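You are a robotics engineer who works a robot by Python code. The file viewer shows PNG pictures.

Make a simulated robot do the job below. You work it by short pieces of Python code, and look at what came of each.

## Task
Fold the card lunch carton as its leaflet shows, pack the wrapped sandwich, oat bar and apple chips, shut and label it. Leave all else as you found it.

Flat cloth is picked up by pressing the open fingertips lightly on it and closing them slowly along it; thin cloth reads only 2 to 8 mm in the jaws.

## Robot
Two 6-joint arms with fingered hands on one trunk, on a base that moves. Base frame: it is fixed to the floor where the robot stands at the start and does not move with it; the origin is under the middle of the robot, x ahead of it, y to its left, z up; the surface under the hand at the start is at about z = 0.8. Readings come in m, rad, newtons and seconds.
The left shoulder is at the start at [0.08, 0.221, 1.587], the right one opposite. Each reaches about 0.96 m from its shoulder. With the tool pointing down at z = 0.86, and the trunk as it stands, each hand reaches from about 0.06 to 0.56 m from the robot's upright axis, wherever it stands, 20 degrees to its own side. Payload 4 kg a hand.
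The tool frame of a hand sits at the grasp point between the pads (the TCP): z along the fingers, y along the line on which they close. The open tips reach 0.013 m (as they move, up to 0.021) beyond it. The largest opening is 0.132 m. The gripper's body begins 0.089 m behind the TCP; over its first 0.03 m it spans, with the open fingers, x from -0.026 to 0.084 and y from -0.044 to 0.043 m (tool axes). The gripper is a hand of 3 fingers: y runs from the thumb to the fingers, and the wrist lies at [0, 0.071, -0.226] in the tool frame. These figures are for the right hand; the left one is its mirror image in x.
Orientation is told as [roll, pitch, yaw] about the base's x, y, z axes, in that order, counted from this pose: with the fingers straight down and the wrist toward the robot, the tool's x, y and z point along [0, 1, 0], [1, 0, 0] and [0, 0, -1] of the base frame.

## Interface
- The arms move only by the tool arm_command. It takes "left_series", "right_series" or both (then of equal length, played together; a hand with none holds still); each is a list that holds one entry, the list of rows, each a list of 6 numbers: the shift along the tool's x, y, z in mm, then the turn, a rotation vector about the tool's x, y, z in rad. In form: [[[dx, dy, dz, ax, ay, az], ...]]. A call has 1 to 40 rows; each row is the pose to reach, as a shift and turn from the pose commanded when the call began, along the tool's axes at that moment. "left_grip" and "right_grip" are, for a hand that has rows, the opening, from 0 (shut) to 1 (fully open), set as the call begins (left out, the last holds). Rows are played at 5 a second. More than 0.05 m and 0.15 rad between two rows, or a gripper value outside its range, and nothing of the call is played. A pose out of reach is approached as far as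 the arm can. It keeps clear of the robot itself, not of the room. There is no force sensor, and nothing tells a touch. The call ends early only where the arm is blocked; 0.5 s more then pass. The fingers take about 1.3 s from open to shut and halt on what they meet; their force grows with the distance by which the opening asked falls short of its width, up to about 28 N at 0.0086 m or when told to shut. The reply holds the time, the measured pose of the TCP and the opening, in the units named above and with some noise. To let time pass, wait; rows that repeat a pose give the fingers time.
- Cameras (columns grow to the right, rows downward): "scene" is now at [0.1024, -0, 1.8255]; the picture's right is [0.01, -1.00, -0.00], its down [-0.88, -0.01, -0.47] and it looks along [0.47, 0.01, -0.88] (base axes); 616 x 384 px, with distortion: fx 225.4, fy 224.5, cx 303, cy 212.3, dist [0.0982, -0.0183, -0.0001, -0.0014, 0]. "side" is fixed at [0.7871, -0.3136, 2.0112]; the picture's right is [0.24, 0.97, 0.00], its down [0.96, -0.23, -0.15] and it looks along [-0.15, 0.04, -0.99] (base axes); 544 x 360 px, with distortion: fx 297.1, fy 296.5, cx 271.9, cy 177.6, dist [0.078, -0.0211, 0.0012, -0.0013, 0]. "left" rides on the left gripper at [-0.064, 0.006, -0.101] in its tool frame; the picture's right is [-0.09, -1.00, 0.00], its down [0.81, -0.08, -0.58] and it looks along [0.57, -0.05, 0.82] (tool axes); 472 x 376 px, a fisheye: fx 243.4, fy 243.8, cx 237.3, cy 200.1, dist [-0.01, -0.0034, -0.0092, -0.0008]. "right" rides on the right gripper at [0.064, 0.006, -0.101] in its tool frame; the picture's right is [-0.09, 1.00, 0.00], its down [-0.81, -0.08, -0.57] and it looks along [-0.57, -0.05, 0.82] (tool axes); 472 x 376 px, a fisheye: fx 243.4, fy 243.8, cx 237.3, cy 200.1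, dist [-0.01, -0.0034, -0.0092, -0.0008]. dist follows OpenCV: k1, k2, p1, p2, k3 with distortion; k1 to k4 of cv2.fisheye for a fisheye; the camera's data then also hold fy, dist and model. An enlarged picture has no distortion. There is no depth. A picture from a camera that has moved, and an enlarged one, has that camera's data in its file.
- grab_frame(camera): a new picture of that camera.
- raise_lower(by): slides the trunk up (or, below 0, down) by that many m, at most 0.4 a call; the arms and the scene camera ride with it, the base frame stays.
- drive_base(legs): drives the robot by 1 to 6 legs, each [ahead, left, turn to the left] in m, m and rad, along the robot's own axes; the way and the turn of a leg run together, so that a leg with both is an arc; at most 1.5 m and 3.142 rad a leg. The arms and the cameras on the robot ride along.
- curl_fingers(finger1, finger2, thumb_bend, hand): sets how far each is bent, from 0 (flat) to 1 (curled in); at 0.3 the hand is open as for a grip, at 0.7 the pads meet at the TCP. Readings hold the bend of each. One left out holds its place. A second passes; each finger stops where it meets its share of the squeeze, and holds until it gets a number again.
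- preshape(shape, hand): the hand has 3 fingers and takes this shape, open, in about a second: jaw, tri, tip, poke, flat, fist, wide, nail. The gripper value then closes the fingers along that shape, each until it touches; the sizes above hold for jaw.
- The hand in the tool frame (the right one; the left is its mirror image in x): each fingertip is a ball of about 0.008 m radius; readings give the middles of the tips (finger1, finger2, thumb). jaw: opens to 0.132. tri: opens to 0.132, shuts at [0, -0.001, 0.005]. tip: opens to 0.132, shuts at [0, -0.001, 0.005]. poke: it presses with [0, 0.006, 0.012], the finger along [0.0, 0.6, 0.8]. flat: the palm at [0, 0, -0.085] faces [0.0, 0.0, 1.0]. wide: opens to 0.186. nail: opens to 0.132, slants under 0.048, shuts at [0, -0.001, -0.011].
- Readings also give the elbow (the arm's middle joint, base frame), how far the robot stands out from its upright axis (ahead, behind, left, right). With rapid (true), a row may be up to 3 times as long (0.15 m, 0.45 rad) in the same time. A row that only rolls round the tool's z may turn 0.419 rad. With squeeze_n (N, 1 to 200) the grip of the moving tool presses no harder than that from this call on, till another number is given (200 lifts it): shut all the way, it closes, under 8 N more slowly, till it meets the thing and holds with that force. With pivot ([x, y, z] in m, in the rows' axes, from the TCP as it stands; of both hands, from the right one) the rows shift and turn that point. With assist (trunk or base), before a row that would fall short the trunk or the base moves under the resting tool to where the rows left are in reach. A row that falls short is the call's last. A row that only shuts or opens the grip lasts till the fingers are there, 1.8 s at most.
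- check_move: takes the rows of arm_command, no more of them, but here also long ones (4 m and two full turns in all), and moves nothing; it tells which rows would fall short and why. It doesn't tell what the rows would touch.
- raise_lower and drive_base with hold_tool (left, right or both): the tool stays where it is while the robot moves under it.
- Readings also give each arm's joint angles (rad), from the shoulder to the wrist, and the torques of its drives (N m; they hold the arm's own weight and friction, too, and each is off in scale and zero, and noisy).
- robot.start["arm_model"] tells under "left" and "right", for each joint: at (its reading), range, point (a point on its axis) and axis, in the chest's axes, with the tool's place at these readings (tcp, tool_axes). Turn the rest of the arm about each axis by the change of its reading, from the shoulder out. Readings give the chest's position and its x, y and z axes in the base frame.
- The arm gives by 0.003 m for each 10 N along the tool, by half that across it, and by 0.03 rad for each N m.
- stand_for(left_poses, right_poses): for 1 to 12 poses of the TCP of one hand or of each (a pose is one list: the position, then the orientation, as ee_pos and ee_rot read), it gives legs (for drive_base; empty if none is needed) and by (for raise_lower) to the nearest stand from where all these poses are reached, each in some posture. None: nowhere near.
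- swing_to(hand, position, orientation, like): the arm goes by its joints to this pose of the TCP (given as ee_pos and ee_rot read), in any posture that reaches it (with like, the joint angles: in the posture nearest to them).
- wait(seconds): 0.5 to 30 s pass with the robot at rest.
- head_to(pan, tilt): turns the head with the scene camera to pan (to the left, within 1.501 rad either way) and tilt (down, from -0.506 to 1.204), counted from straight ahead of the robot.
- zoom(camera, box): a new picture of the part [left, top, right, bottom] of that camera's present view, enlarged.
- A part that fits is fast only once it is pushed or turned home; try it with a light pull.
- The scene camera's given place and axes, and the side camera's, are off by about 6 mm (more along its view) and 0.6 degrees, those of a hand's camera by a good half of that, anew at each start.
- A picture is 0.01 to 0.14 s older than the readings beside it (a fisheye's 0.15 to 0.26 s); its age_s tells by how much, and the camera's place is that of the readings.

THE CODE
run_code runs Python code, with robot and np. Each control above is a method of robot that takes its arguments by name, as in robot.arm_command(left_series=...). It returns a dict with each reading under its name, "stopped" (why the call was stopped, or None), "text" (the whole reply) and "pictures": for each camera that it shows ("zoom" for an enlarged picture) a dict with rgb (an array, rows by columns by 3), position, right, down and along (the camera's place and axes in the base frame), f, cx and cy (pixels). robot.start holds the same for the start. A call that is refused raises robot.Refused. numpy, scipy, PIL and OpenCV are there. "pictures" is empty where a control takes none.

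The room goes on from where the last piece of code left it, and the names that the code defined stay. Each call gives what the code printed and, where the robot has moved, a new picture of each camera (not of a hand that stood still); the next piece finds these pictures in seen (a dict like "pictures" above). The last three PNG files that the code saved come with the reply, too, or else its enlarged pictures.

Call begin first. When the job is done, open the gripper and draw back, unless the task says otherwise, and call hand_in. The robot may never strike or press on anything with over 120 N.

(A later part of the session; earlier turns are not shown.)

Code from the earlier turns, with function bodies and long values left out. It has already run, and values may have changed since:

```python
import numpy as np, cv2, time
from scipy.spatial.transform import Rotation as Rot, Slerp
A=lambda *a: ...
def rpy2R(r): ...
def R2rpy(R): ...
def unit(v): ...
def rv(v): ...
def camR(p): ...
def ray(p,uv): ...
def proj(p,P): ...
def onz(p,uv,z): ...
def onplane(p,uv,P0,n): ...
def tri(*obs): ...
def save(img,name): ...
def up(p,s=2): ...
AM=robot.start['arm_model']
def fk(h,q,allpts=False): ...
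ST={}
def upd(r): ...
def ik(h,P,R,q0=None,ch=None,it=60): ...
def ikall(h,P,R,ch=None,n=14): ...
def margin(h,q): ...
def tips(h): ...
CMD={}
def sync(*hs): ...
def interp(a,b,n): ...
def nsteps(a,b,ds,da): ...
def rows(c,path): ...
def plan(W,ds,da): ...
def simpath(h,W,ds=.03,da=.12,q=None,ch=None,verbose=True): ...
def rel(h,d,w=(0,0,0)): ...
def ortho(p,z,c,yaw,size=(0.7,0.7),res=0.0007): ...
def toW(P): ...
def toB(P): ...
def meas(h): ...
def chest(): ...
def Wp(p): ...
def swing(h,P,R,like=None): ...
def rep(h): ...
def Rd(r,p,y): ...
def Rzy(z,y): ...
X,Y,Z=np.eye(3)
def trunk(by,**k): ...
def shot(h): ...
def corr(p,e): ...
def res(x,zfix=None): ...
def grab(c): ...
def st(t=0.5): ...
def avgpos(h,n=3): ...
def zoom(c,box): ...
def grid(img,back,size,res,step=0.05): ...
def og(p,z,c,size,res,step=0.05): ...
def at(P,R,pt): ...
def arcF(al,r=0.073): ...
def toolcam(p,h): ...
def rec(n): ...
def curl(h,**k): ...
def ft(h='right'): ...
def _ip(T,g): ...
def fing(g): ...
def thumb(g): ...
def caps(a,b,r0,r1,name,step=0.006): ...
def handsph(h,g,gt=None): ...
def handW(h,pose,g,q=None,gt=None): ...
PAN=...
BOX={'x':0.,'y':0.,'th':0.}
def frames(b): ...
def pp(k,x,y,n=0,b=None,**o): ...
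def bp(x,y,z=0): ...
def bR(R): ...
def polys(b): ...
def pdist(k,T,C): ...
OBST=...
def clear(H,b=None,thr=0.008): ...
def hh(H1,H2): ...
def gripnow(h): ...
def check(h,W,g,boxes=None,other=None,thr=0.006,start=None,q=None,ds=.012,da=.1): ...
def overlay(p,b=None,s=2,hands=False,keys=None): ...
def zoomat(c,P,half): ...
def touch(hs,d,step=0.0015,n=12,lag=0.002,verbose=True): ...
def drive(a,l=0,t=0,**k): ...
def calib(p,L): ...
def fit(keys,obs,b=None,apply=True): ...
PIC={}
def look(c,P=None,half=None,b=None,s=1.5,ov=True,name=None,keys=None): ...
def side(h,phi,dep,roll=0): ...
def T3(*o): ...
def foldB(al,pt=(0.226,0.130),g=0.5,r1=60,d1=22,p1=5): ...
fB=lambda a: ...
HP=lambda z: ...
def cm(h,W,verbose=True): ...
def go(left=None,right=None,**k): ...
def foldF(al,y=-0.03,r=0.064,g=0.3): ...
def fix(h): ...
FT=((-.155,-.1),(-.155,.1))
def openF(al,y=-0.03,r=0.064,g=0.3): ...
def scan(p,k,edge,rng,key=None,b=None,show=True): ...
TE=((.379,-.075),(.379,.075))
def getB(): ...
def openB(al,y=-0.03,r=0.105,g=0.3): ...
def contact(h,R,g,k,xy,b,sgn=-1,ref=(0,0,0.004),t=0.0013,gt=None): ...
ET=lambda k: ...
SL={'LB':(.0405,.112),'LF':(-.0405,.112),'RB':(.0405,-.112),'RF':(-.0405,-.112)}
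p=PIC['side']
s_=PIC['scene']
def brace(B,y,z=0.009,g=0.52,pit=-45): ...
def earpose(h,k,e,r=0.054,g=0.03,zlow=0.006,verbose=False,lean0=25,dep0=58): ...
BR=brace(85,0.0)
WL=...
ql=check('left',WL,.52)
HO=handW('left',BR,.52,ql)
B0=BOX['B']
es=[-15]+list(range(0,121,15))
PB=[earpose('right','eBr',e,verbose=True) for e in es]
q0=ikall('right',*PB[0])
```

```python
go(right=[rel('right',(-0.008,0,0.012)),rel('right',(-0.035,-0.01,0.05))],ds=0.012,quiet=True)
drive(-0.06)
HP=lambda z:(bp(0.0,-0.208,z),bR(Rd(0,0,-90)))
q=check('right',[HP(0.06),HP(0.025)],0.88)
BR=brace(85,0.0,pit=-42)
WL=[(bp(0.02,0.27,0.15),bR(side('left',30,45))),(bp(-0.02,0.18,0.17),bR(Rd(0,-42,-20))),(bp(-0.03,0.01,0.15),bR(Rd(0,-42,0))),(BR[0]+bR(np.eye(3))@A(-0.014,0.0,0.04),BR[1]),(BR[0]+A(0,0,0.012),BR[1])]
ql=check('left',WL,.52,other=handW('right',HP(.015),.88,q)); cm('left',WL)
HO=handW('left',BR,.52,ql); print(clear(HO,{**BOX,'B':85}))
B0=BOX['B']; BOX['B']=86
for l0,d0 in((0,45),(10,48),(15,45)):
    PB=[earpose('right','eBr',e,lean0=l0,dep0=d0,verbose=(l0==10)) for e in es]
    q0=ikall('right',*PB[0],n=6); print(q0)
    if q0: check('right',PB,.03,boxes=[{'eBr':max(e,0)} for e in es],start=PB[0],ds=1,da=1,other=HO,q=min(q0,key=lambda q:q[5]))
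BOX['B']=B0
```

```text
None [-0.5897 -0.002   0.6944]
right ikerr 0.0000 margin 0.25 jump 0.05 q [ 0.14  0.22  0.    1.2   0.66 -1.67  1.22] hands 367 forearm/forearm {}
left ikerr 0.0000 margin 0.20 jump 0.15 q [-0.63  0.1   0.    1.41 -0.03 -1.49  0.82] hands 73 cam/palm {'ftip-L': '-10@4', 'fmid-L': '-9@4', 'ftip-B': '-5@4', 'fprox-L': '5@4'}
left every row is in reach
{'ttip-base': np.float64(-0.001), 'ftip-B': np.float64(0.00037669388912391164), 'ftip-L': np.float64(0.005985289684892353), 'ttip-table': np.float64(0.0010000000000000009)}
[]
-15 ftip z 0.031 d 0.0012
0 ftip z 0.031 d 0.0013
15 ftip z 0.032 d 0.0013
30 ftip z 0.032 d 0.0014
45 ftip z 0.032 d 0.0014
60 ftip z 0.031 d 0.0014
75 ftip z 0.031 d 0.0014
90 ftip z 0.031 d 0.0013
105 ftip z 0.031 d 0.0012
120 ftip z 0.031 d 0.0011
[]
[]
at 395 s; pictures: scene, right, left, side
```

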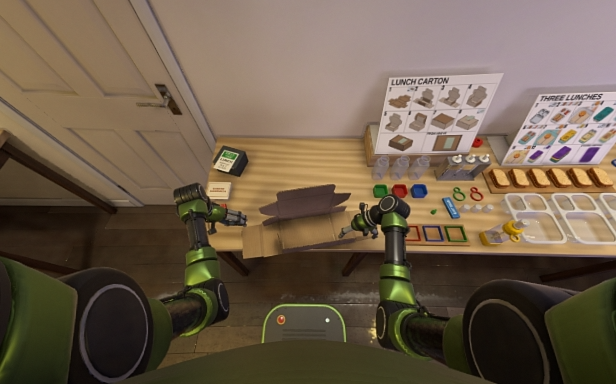

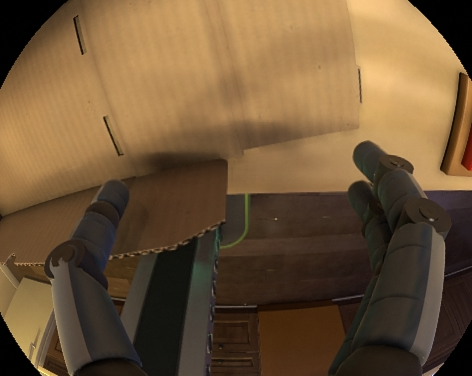

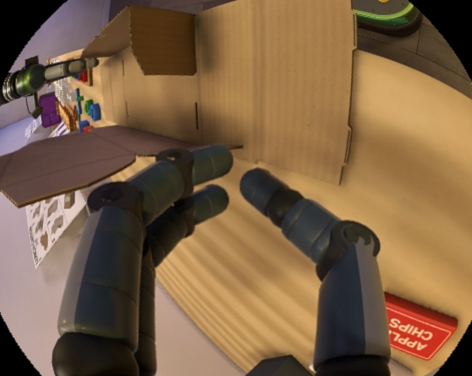

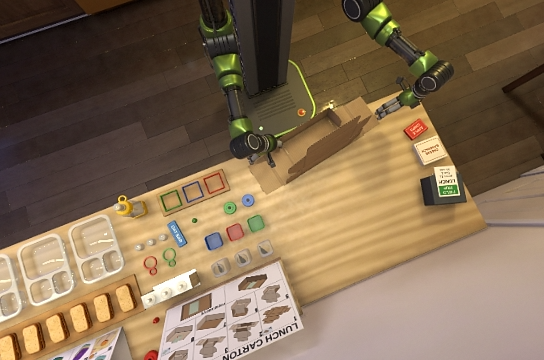

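```python
go(right=HP(0.06),quiet=True)
trunk(-0.075,hold_tool='both'); rep('left'); rep('right')
ql=check('left',WL,.52,other=handW('right',HP(.015),.88,q)); cm('left',WL)
HO=handW('left',BR,.52,ql)
B0=BOX['B']; BOX['B']=86
for l0,d0 in((0,45),(10,48),(15,45)):
    PB=[earpose('right','eBr',e,lean0=l0,dep0=d0) for e in es]
    q0=ikall('right',*PB[0],n=6); print(q0)
    if q0: check('right',PB,.03,boxes=[{'eBr':max(e,0)} for e in es],start=PB[0],ds=1,da=1,other=HO,q=min(q0,key=lambda q:q[5]))
BOX['B']=B0
look('side',half=60); look('right')
```

```text
chest [-0.5921 -0.0039  0.6228]
left pos [-0.1122  0.2499  0.09  ] rpy [  0.2 -44.8 -89. ] err mm [0. 0. 0.] ang [0. 0. 0.] w 0.0042
right pos [-0.0822 -0.2217  0.0614] rpy [  0.3  -0.3 -79.9] err mm [0. 0. 0.] ang [0. 0. 0.] w 0.117
left ikerr 0.0141 margin 0.00 jump 0.15 q [-0.62  0.09  0.    1.63 -0.03 -1.7   0.81] hands 73 cam/palm {'ftip-L': '-10@4', 'fmid-L': '-9@4', 'ftip-B': '-5@4', 'fprox-L': '5@4'}
left left hand would fall short: row 2, 3 (row 2: joint 5 at its end (1 is at the shoulder); short by 0.014 m and 0.087 rad; another posture of the arm reaches the last pose; with assist the robot looks for a place from which the rows are in reach)
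[array([ 0.0608,  0.5765,  0.    ,  0.829 ,  0.086 , -1.4284, -1.8347])]
right ikerr 0.0000 margin 0.40 jump 0.08 q [ 0.02  0.22  0.    1.35  0.14 -1.61 -1.78] hands 45 fprox/cam {'fmid-eBr': '0@2', 'ftip-eBr': '0@9', 'ttip-or': '6@4', 'ttip-base': '6@9'}
[array([ 0.0343,  0.7082,  0.    ,  0.5997, -0.004 , -1.4865, -1.7914])]
right ikerr 0.0000 margin 0.40 jump 0.14 q [ 0.02  0.22  0.    1.35  0.14 -1.61 -1.78] hands 45 fprox/cam {'fmid-eBr': '1@1', 'ftip-eBr': '0@9', 'ttip-or': '6@6', 'ttip-base': '6@9'}
[]
at 398 s; pictures: scene, right, side, side.png, right.png
```

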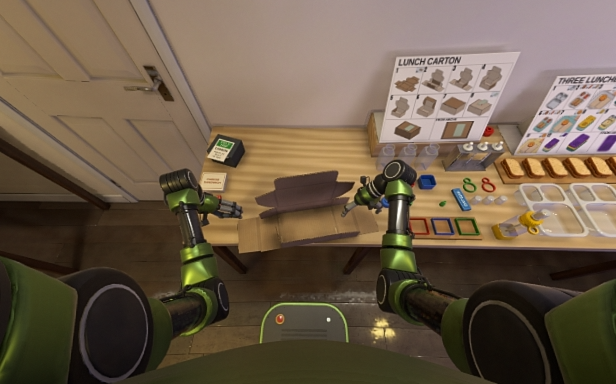

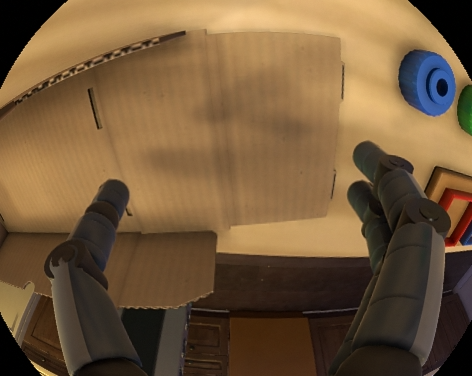

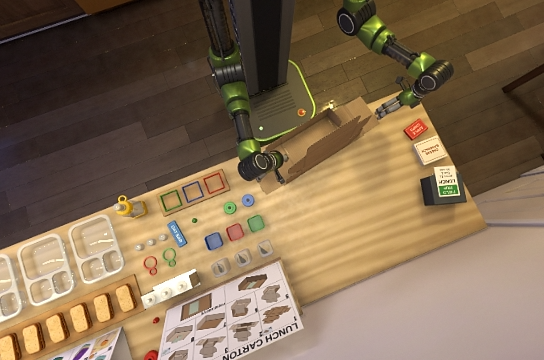

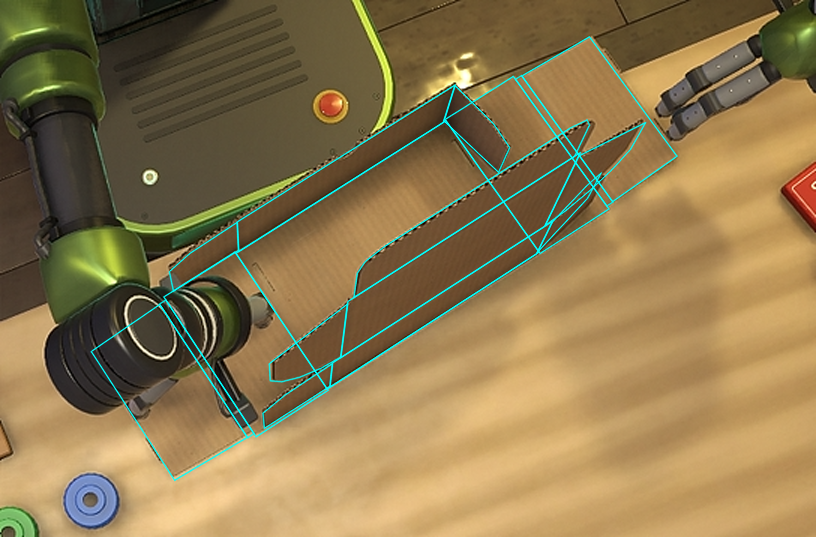

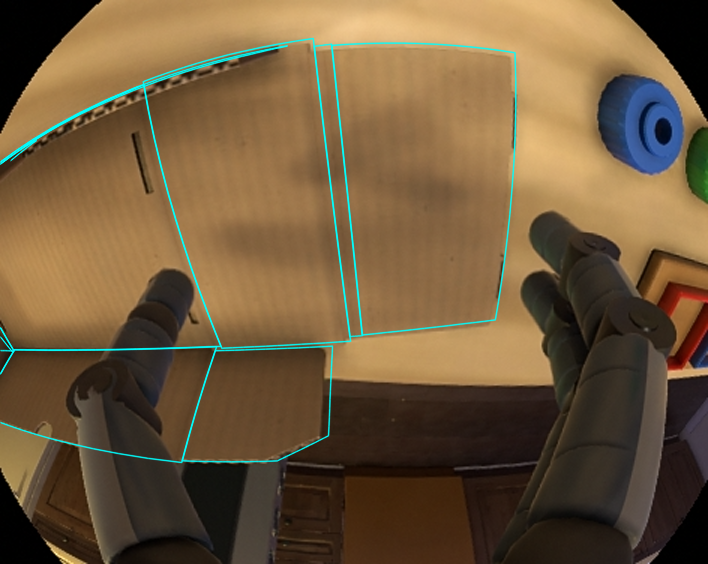

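```python
go(right=HP(0.022),quiet=True); go(right=HP(0.008),ds=.006,quiet=True)
WL=[(bp(0.02,0.27,0.15),bR(side('left',30,42))),(bp(-0.02,0.18,0.165),bR(Rd(0,-52,-20))),(bp(-0.02,0.01,0.15),bR(Rd(0,-50,0))),(BR[0]+bR(np.eye(3))@A(-0.014,0.0,0.04),BR[1]),(BR[0]+A(0,0,0.012),BR[1])]
check('left',WL,.52)
go(left=WL[:3],lg=.52); fix('left'); go(left=WL[3:],ds=.01)
go(left=(BR[0]-0.004*Z,BR[1]),ds=.005); st(.5); print(tips('left'),ST['left_joint torques'])
BOX['B']=getB(); look('left')
```

```text
left ikerr 0.0000 margin 0.05 jump 0.16 q [-0.62  0.09  0.    1.63 -0.02 -1.7   0.81] hands 74 cam/palm {'ftip-L': '-10@4', 'fmid-L': '-9@4', 'ftip-B': '-5@4', 'fprox-L': '5@4'}
left pos [-0.1411 -0.0108  0.1504] rpy [  0.3 -49.8  10.1] err mm [-1.1 -0.2  0.4] ang [ 0.003  0.003 -0.   ] w 0.0677
left pos [-0.1402 -0.0092  0.1516] rpy [ -0.1 -50.5  10.2] err mm [-0.3  1.4  1.6] ang [ 0.001 -0.008 -0.004] w 0.0677
left pos [-0.0829 -0.0089  0.0545] rpy [ -0.3 -42.5  10.9] err mm [-1.7  1.2  1.5] ang [-0.003 -0.01   0.005] w 0.0677
left pos [-0.0812 -0.0087  0.0407] rpy [ -0.3 -42.1  10.8] err mm [-0.   1.4  3.7] ang [-0.004 -0.003  0.004] w 0.0655
[[-0.0467 -0.0147  0.0663]
 [-0.0505  0.0083  0.0658]
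 [-0.1099 -0.0152  0.01  ]] [0.46, 6.9, 2.06, 4.26, -0.14, -0.21, 0.0]
B = 85.0 score 22.6 / 2.0
at 412 s; pictures: scene, right, left, side, left.png
```

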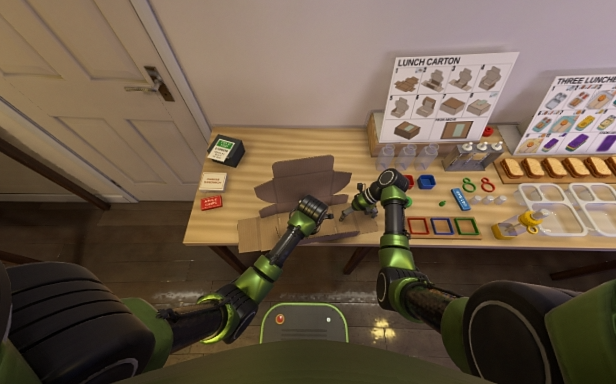

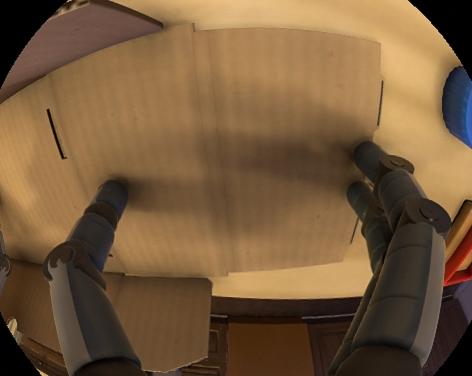

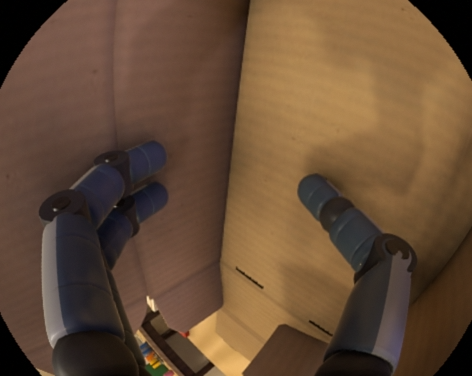

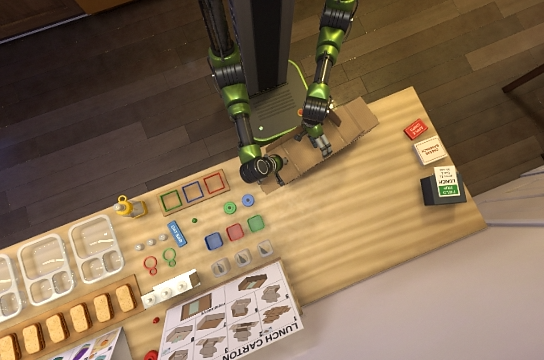

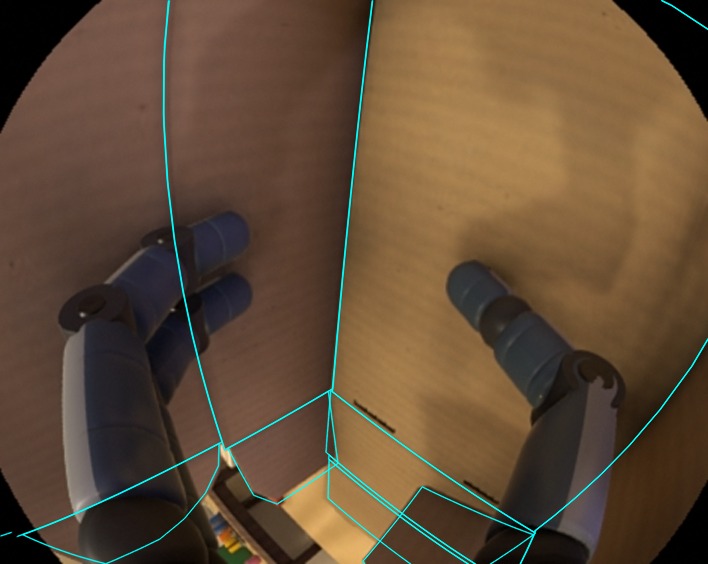

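```python
go(left=rel('left',(0,0,-0.002)),quiet=True)
es=[-15]+list(range(0,121,10))
PB=[earpose('right','eBr',e,lean0=6,dep0=47) for e in es]
WR=[(bp(-0.01,-0.235,0.09),bR(Rd(0,0,-90))),(bp(0.0,-0.29,0.12),bR(Rd(0,-30,-70))),(bp(0.04,-0.30,0.13),bR(Rd(0,-55,-10))),(bp(0.10,-0.26,0.12),bR(side('right',15,42))),(PB[0][0]+A(0.005,-0.03,0.03),PB[0][1]),PB[0]]
check('right',WR[:3],.88); check('right',WR,.03); cm('right',WR+PB)
```

```text
right ikerr 0.0228 margin 0.00 jump 0.11 q [ 0.22 -0.04  0.    1.92  0.06 -1.63 -0.22] hands 64 tprox/cam {'ttip-or': '4@0', 'ftip-ir': '3@0', 'ftip-table': '5@0'}
right ikerr 0.0228 margin 0.00 jump 0.12 q [ 0.04  0.66  0.    0.68  0.03 -1.46 -1.81] hands 77 palm/cam {'ttip-or': '4@0', 'ttip-sr': '4@0', 'ftip-ir': '3@0', 'ttip-ir': '5@0', 'ftip-table': '5@0'}
right right hand would fall short: row 1, 2, 3 (row 1: joint 5 at its end (1 is at the shoulder); short by 0.008 m and 0.0 rad; another posture of the arm reaches the last pose; with assist the robot looks for a place from which the rows are in reach)
at 412 s; pictures: scene, side
```

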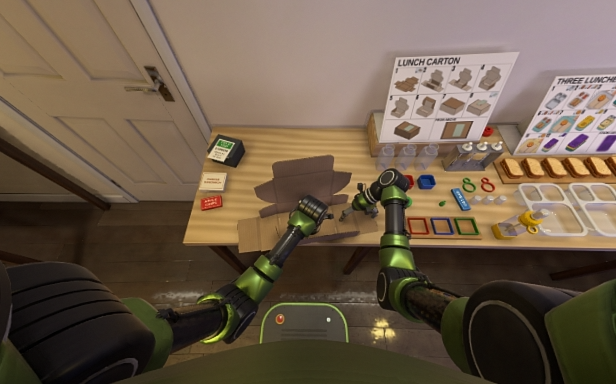

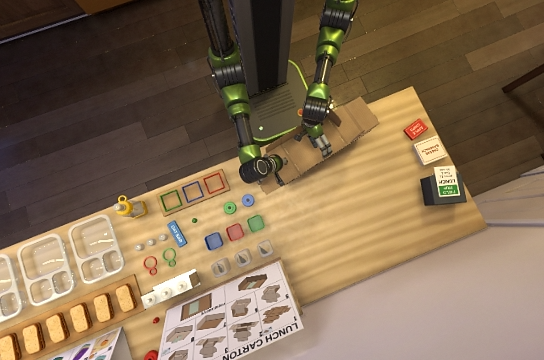

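```python
lib7=r'''
def fkW(h,q):
    c,C=chest(); P,R=fk(h,q); return c+C@P,C@R
def mindist(h,q,g,T,HO,skip=()):
    c,CR=chest(); P,R,pts,_=fk(h,q,True); pose=(c+CR@P,CR@R)
    C,r,n=handW(h,pose,g); pw=c+pts@CR.T
    tt=np.linspace(0,1,8)[:,None]; C=np.r_[C,pw[5]+(pw[3]-pw[5])*tt]; r=np.r_[r,np.full(8,.052)]
    d=9
    for k in PAN:
        if k in skip: continue
        d=min(d,(pdist(k,T,C)-r).min()-0.0013)
    for k,(lo,hi) in OBST.items():
        if k in skip: continue
        d=min(d,(np.linalg.norm(C-np.clip(C,lo,hi),axis=1)-r).min())
    d=min(d,(np.linalg.norm(C[:,None]-HO[0][None],axis=2)-r[:,None]-HO[1][None]).min()-0.01)
    e=pts[3]; m=1 if h=='left' else -1
    if m*e[1]<0.20 and e[0]<0.05: d=-1
    if np.hypot(pts[5][0],pts[5][1])<0.16: d=-1
    return d
def route(h,goal,g,clr=0.015,qg=None,seed=0,skip=(),N=1500):
    o='left' if h=='right' else 'right'; HO=handW(o,meas(o),gripnow(o),A(ST[o+'_joint angles'])); T=frames(BOX)
    qs=A(ST[h+'_joint angles']); rg=A(AM[h]['range']).copy(); rg[:,0]+=0.06; rg[:,1]-=0.06; rg[2]=0
    goal=(A(goal[0]),goal[1])
    if qg is None:
        S=ikall(h,*goal,n=8); q1,e=ik(h,*goal,qs)
        if e<5e-4: S.append(q1)
        if not S: raise RuntimeError('goal out of reach')
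        qg=min(S,key=lambda q:np.abs(q-qs).sum()+5*(q[5]*qs[5]<0))
    ds_,dg=mindist(h,qs,g,T,HO,skip),mindist(h,qg,g,T,HO,skip); Wt=A(.5,.6,0,.4,.2,.25,.12)
    if dg<0: raise RuntimeError('goal collides %.4f'%dg)
    def ok(q):
        need=min(clr,ds_-0.001+0.25*np.linalg.norm((q-qs)*Wt),dg-0.001+0.25*np.linalg.norm((q-qg)*Wt))
        return abs(q[5])>0.2 and mindist(h,q,g,T,HO,skip)>=need
    def seg(a,b):
        n=int(np.linalg.norm((b-a)*Wt)/0.01)+1
        return all(ok(a+(b-a)*t) for t in np.random.permutation(np.linspace(0,1,n+1)[1:]))
    R_=np.random.RandomState(seed); path=None
    if seg(qs,qg): path=[qs,qg]
    else:
        Ta,Tb=[(qs,-1)],[(qg,-1)]; flip=False; t0=time.time()
        def near(Tr,q): return int(np.argmin([np.linalg.norm((x[0]-q)*Wt) for x in Tr]))
        def back(Tr,i):
            out=[]
            while i>=0: out.append(Tr[i][0]); i=Tr[i][1]
            return out
        for it in range(N):
            t=R_.uniform(-.1,1.1); q=np.clip(qs+(qg-qs)*t+R_.randn(7)*A(.25,.25,0,.35,.35,.3,.4)+A(0,-.05,0,.15,0,.1,0),rg[:,0],rg[:,1])
            i=near(Ta,q); a=Ta[i][0]; L=np.linalg.norm((q-a)*Wt); q=a+(q-a)*min(1,0.08/L)
            if seg(a,q):
                Ta.append((q,i)); j=near(Tb,q)
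                if seg(q,Tb[j][0]):
                    path=back(Ta,len(Ta)-1)[::-1]+back(Tb,j)
                    if flip: path=path[::-1]
                    break
            Ta,Tb=Tb,Ta; flip=not flip
            if time.time()-t0>60: break
        if path is None: raise RuntimeError('no route')
        for it in range(40):
            if len(path)<3: break
            i,j=sorted(R_.choice(len(path)-1,2,replace=False)); a=path[i]+(path[i+1]-path[i])*R_.rand(); b=path[j]+(path[j+1]-path[j])*R_.rand()
            if seg(a,b): path=path[:i+1]+[a,b]+path[j+1:]
    L=np.r_[0,np.cumsum([np.linalg.norm((b-a)*Wt) for a,b in zip(path,path[1:])])]; n=int(L[-1]/0.02)+2
    Q=np.array([np.interp(np.linspace(0,L[-1],n),L,np.array(path)[:,i]) for i in range(7)]).T
    F=[fkW(h,q) for q in Q]; e0=CMD[h][0]-F[0][0]; w0=Rot.from_matrix(CMD[h][1]@F[0][1].T).as_rotvec()
    out=[(P+e0*max(0,1-i/(n-1)),rv(w0*(1-i/(n-1)))@R) for i,(P,R) in enumerate(F)][1:-1]+[goal]
    return out
def transit(h,goal,g=None,clr=0.015,dofix=True,skip=(),**k):
    gg=gripnow(h) if g is None else g
    for seed in range(3):
        W=route(h,goal,gg,clr,seed=seed,skip=skip,**k)
        if cm(h,W,False): break
    else: raise RuntimeError('robot refuses the routes')
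    go(**{h:W},ds=0.045,da=0.14,quiet=True)
    if dofix: fix(h)
    print('  q',A(ST[h+'_joint angles']).round(2),len(W),'rows')
def grip(h,g,t=0.6,**k):
    go(**{h:CMD[h],h[0]+'g':g},quiet=True,**k); st(t)
'''
open('lib7.py','w').write(lib7); exec(lib7)
go(right=rel('right',(0,0,0.02)),quiet=True); grip('right',0.03,1.0)
transit('right',PB[0],0.03)
look('right')
```

```text
right pos [ 0.0236 -0.1597  0.0268] rpy [  8.  -42.7  94.9] err mm [-0.5 -1.2  0.4] ang [-0.    -0.003 -0.001] w 0.0053
  q [ 0.04  0.62  0.    0.77  0.03 -1.5  -1.8 ] 31 rows
at 428 s; pictures: scene, right, side, right.png
```

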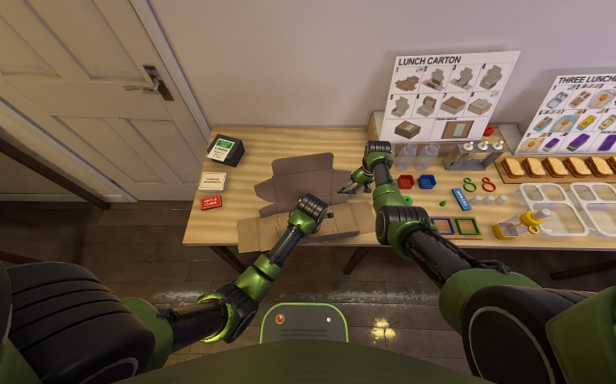

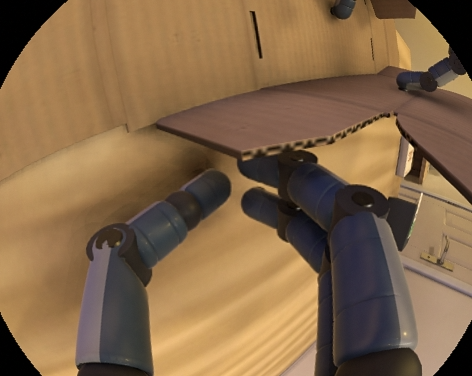

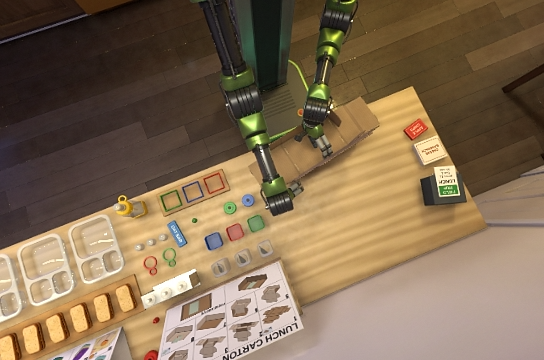

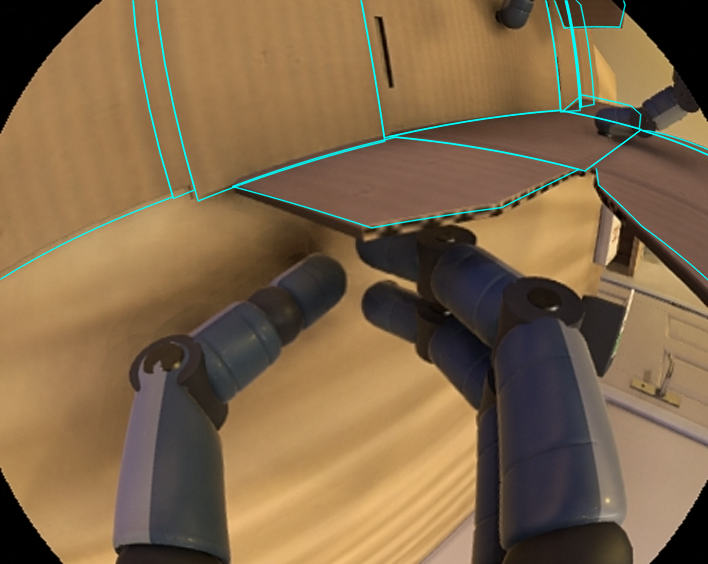

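```python
go(right=PB[1:7],ds=0.01); st(.6)
look('right',b={**BOX,'eBr':50})
```

```text
right pos [-0.0364 -0.1777  0.028 ] rpy [  4.1 -47.9  97.3] err mm [-0.1 -1.8  1.2] ang [-0.    -0.    -0.001] w 0.0056
at 432 s; pictures: scene, right, side, right.png
```

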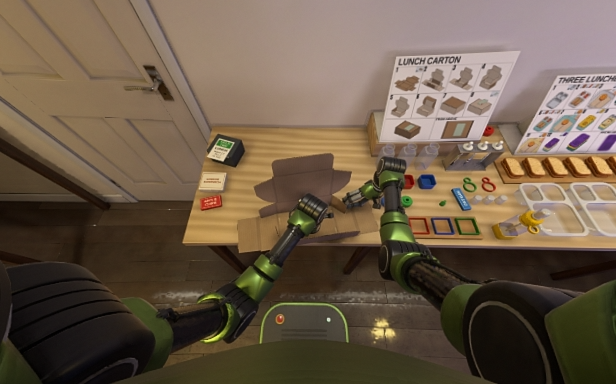

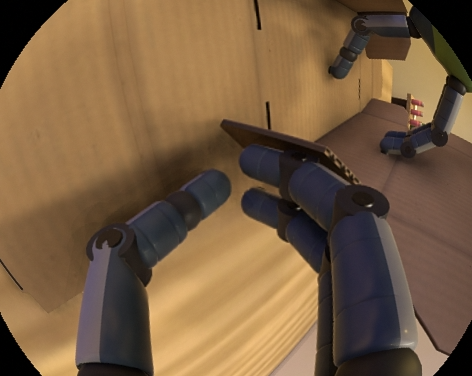

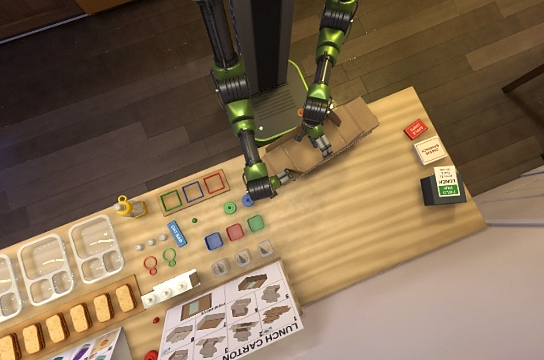

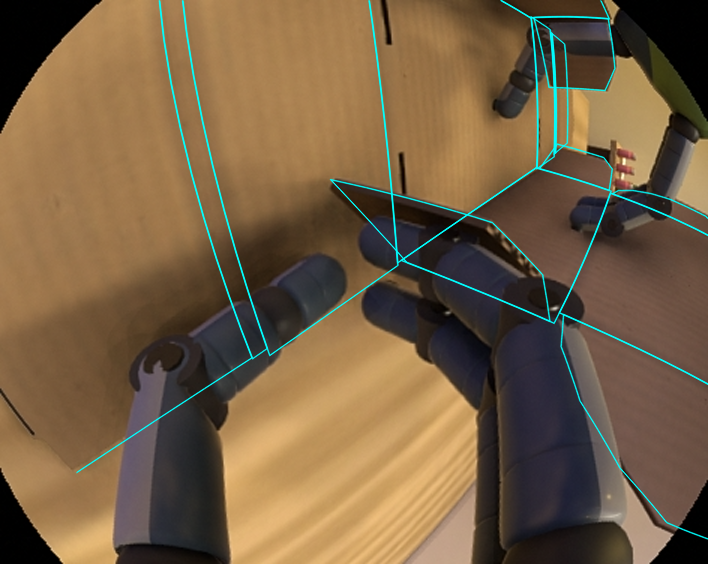

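```python
go(right=PB[7:],ds=0.01); st(.7)
look('right',b={**BOX,'eBr':120},name='a')
go(right=[rel('right',(0.008,-0.03,0)),rel('right',(0.012,-0.07,0.02))],ds=0.012); st(1)
BOX['eBr']=85
look('right'); look('side',half=40,P=bp(0,-0.08,0.04))
```

```text
right pos [-0.0786 -0.1243  0.0265] rpy [ -0.2 -47.7 100.3] err mm [-1.  -2.5 -0.3] ang [-0.004 -0.003 -0.005] w 0.0051
right pos [-0.067  -0.193   0.0468] rpy [ -0.3 -47.8 100.5] err mm [-1.4 -1.3 -0. ] ang [-0.002 -0.004 -0.001] w 0.0052
at 438 s; pictures: scene, right, side, a.png, right.png, side.png
```

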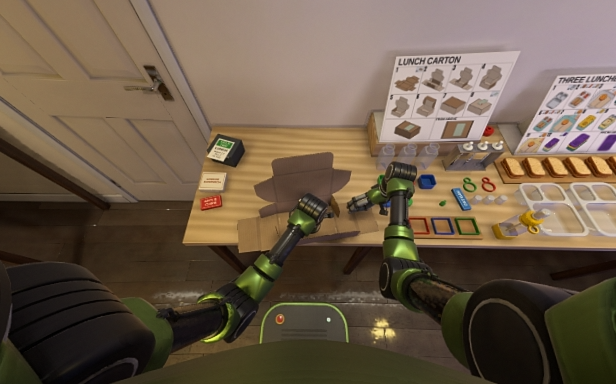

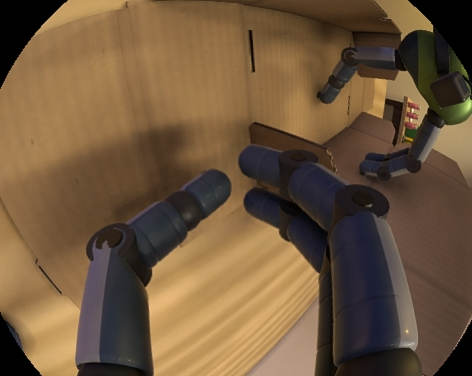

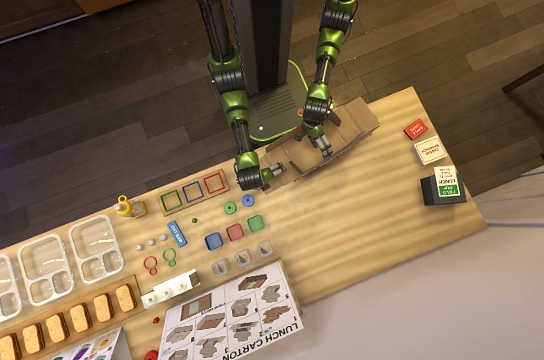

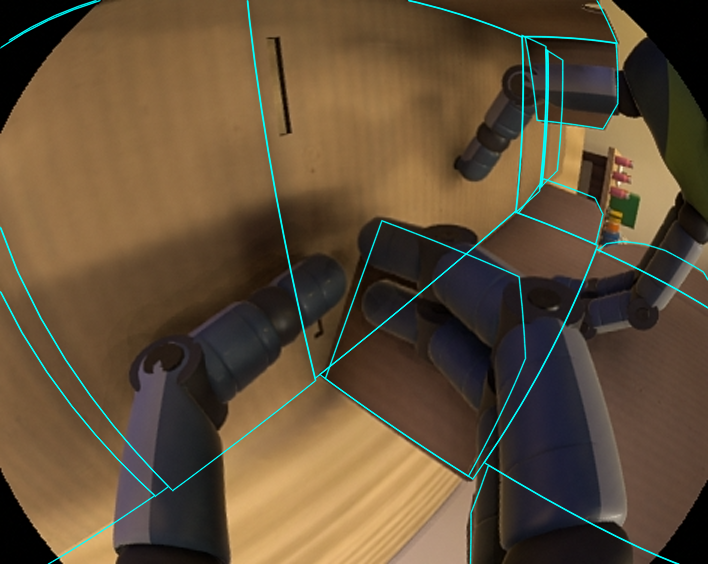

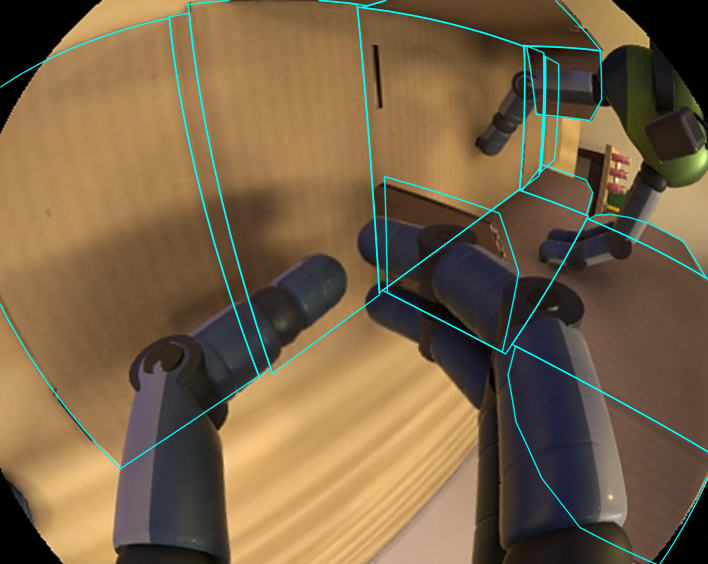

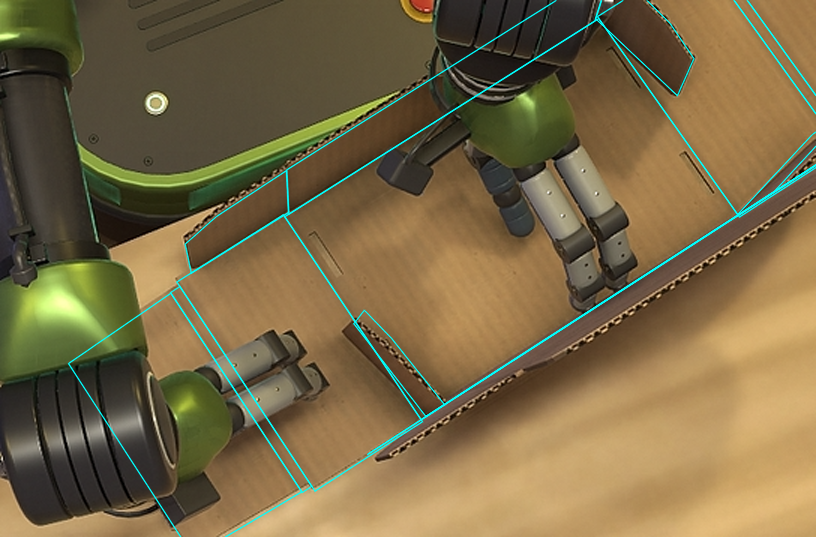

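```python
fit(['eBr'],[(PIC['side'],1.5,'eBr',(.081,-.188),(343,331))])
def ear_again(h,k,m,**kw):
    P=[earpose(h,k,e,**kw) for e in list(range(70,m-4,10))+[m]]
    check(h,P,.03,boxes=[{k:max(e,BOX[k])} for e in list(range(70,m-4,10))+[m]],ds=1,da=1)
    go(**{h:P},ds=0.012,quiet=True); st(.7); s=1 if h=='left' else -1
    go(**{h:[rel(h,bR(np.eye(3))@A(0,s*0.035,0)),rel(h,bR(np.eye(3))@A(0,s*0.08,0.02))]},ds=0.012,quiet=True); st(1)
ear_again('right','eBr',127,lean0=6,dep0=47,r=0.05)
BOX['eBr']=85
look('side',half=30,P=bp(0.02,-0.1,0.04))
```

```text
{'eBr': 78.6646} res [ 0.5  0.2 -0.1]
right ikerr 0.0000 margin 0.40 jump 0.15 q [ 0.02  0.24  0.    1.34  0.14 -1.61 -1.77] hands 42 fprox/cam {'ttip-or': '6@0', 'fmid-eBr': '3@1', 'ftip-eBr': '0@6', 'ttip-base': '6@5'}
at 444 s; pictures: scene, right, side, side.png
```

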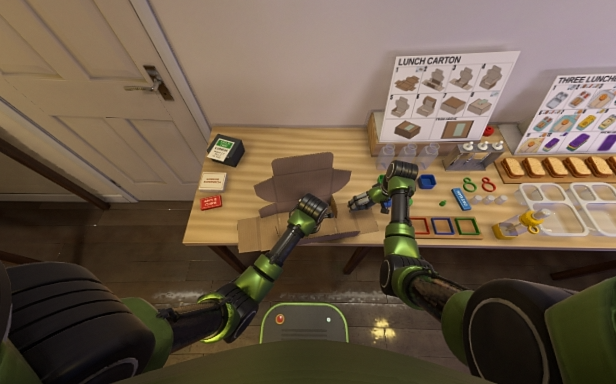

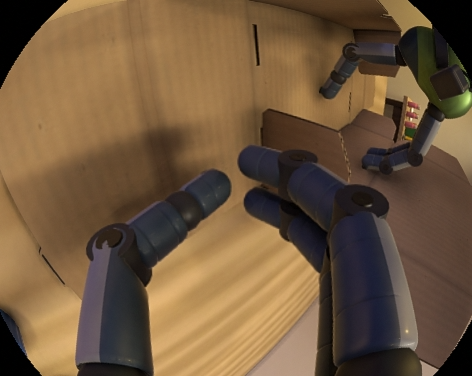

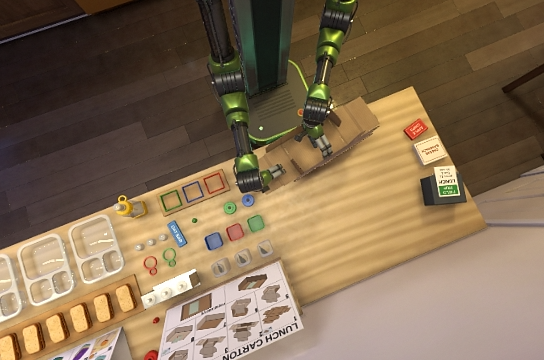

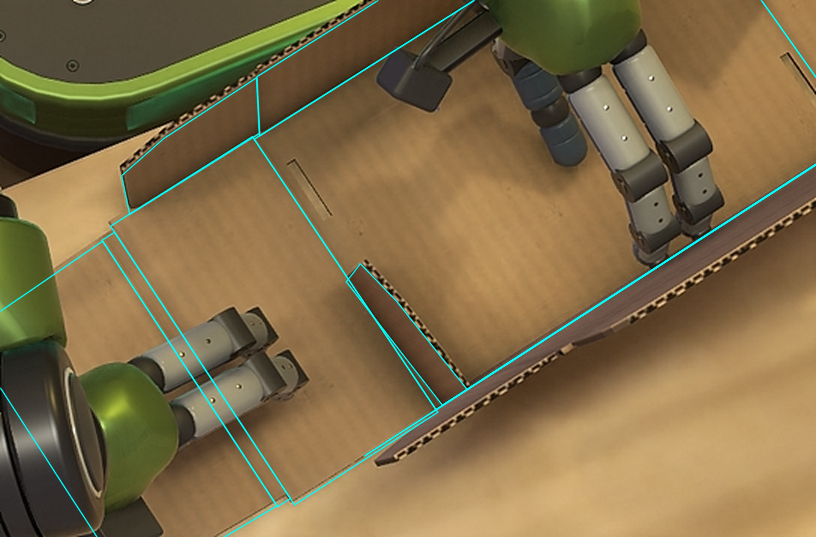

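```python
BOX['eBr']=86
go(left=[rel('left',(-0.006,0,0.012)),rel('left',(-0.02,0,0.05))],ds=.012,quiet=True)
go(right=rel('right',(0,-0.03,0.03)),quiet=True)
trunk(0.07)
CH=lambda z:(bp(-0.015,0.022,z),bR(Rd(0,0,90)))
grip('left',0.5)
transit('left',CH(0.10),0.5)
grip('left',0.95,1.0)
check('left',CH(0.02),.95)
go(left=CH(0.022),quiet=True); go(left=CH(0.008),ds=.006); print(tips('left')[:,2])
BOX['B']=getB()
es=[-15]+list(range(0,121,10))+[125]
PF=[earpose('right','eFr',e,lean0=25,dep0=55,r=0.05,verbose=(e%30==0)) for e in es]
q0=ikall('right',*PF[0],n=6); print(q0)
check('right',PF,.03,boxes=[{'eFr':max(e,0)} for e in es],start=PF[0],ds=1,da=1,q=min(q0,key=lambda q:q[5]))
```

```text
chest [-0.5914 -0.0029  0.6907]
left pos [-0.1365  0.0019  0.0996] rpy [  0.1   0.2 100.6] err mm [ 0.7 -0.1 -0.4] ang [-0.003  0.     0.004] w 0.0651
  q [-0.37  0.02  0.    1.7   0.59 -1.34  2.11] 14 rows
left ikerr 0.0000 margin 0.70 jump 0.05 q [-0.37  0.05  0.    1.42  0.64 -1.14  1.96] hands 153 tprox/ftip {'ftip-base': '5@0'}
left pos [-0.1359  0.0003  0.0133] rpy [ -0.1   0.  100.6] err mm [ 1.3 -1.7  5.3] ang [ 0.    -0.002  0.003] w 0.1259
[0.0082 0.0079 0.0099]
B = 82.8 score 22.8 / 1.7
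0 ftip z 0.031 d 0.0013
30 ftip z 0.032 d 0.0014
60 ftip z 0.030 d 0.0014
90 ftip z 0.030 d 0.0013
120 ftip z 0.031 d 0.0011
[array([ 0.2329, -0.319 ,  0.    ,  1.7251,  0.1125, -0.9755, -2.017 ])]
right ikerr 0.0000 margin 0.55 jump 0.10 q [ 0.04  0.13  0.    1.28  0.14 -1.44 -1.83] hands 36 ftip/ttip {'ftip-eFr': '0@14', 'fmid-eFr': '1@8', 'ttip-or': '6@4', 'ttip-base': '6@13'}
at 459 s; pictures: scene, right, left, side, 611_zoom.png
```

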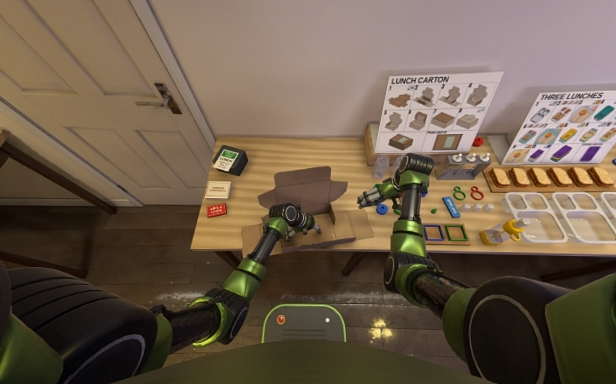

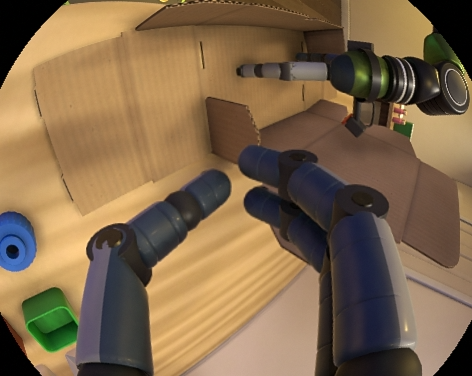

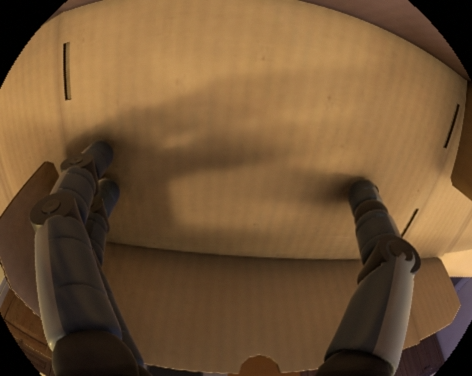

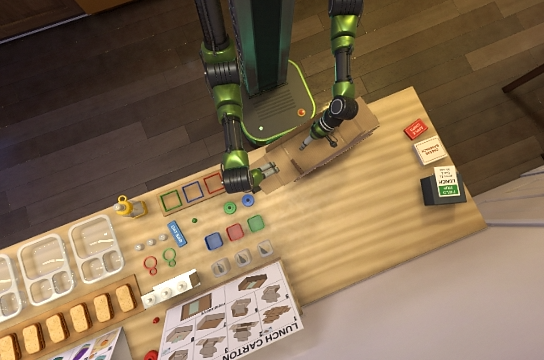

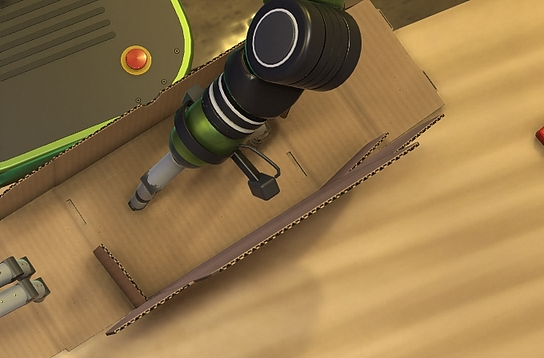

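```python
PF=[earpose('right','eFr',e,lean0=27,dep0=64,r=0.052,zlow=0.004,verbose=(e%30==0)) for e in es]
transit('right',PF[0],0.03)
check('right',PF,.03,boxes=[{'eFr':max(e,0)} for e in es],ds=1,da=1)
go(right=PF[1:7],ds=0.01); st(.6)
look('right',b={**BOX,'eFr':50})
```

```text
0 ftip z 0.027 d 0.0013
30 ftip z 0.027 d 0.0014
60 fmid z 0.052 d 0.0014
90 ftip z 0.028 d 0.0013
120 ftip z 0.029 d 0.0011
right pos [-0.1976 -0.1971  0.0202] rpy [-29.3 -22.9 112.7] err mm [-1.6  0.5 -1.3] ang [-0.003  0.002 -0.001] w 0.0053
  q [ 0.11 -0.39  0.    1.78 -0.14 -0.88 -1.75] 37 rows
right ikerr 0.0000 margin 0.56 jump 0.12 q [ 0.04  0.14  0.    1.26  0.14 -1.43 -1.82] hands 35 ftip/ttip {'ttip-table': '6@6', 'ftip-eFr': '0@14', 'ttip-or': '4@6', 'fmid-eFr': '0@9', 'ttip-base': '4@13'}
right pos [-0.1444 -0.1955  0.0222] rpy [-14.6 -30.3 107.9] err mm [-2.3 -0.7 -0.7] ang [ 0.003 -0.004  0.002] w 0.0051
at 471 s; pictures: scene, right, side, right.png
```

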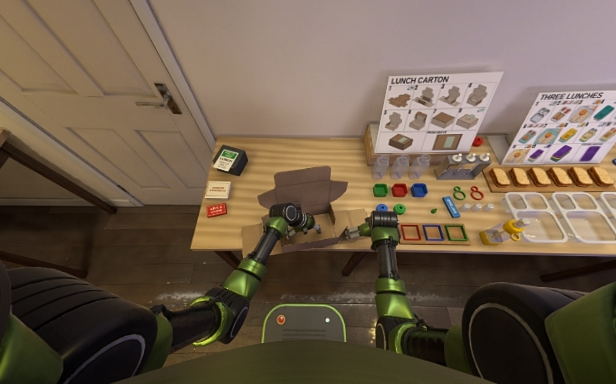

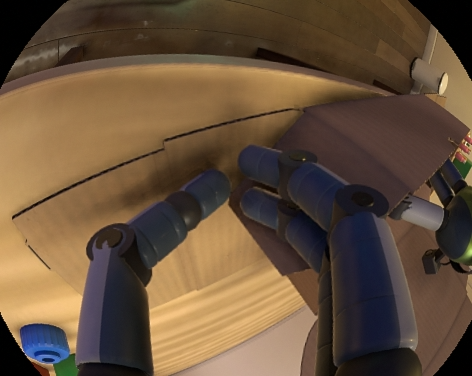

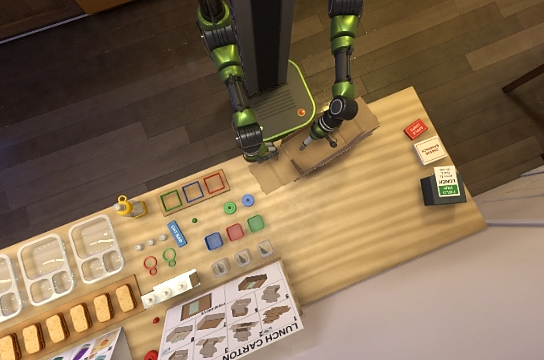

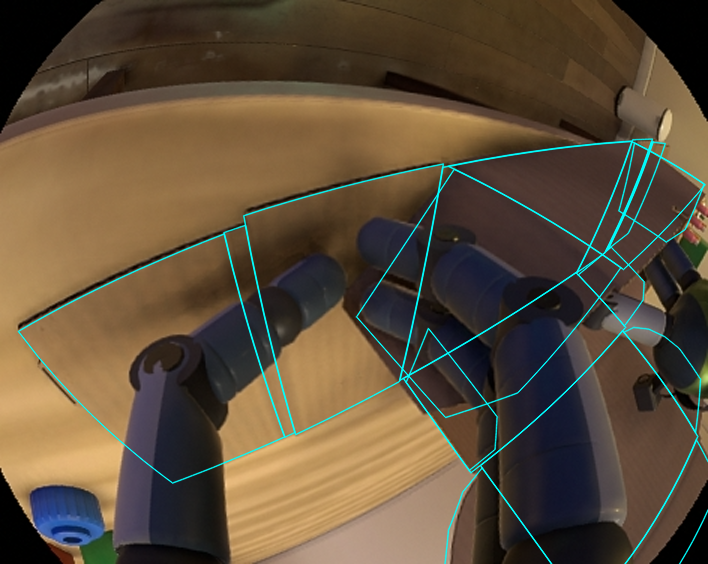

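```python
go(right=PF[7:],ds=0.01); st(.7)
go(right=[rel('right',(0.003,-0.035,0.003)),rel('right',(0.01,-0.09,0.025))],ds=0.012); st(1)
BOX['eFr']=85
look('side',half=36,P=bp(0.0,-0.07,0.04)); look('right')
```

```text
right pos [-0.1238 -0.1263  0.0252] rpy [ -0.3 -48.1 100.6] err mm [-1.7  0.2  0.4] ang [ 0.002 -0.003 -0.   ] w 0.0055
right pos [-0.1155 -0.2163  0.0476] rpy [ -0.3 -48.1 100.6] err mm [-3.4  0.1 -2.2] ang [ 0.002 -0.003 -0.   ] w 0.0048
at 478 s; pictures: scene, right, side, side.png, right.png
```

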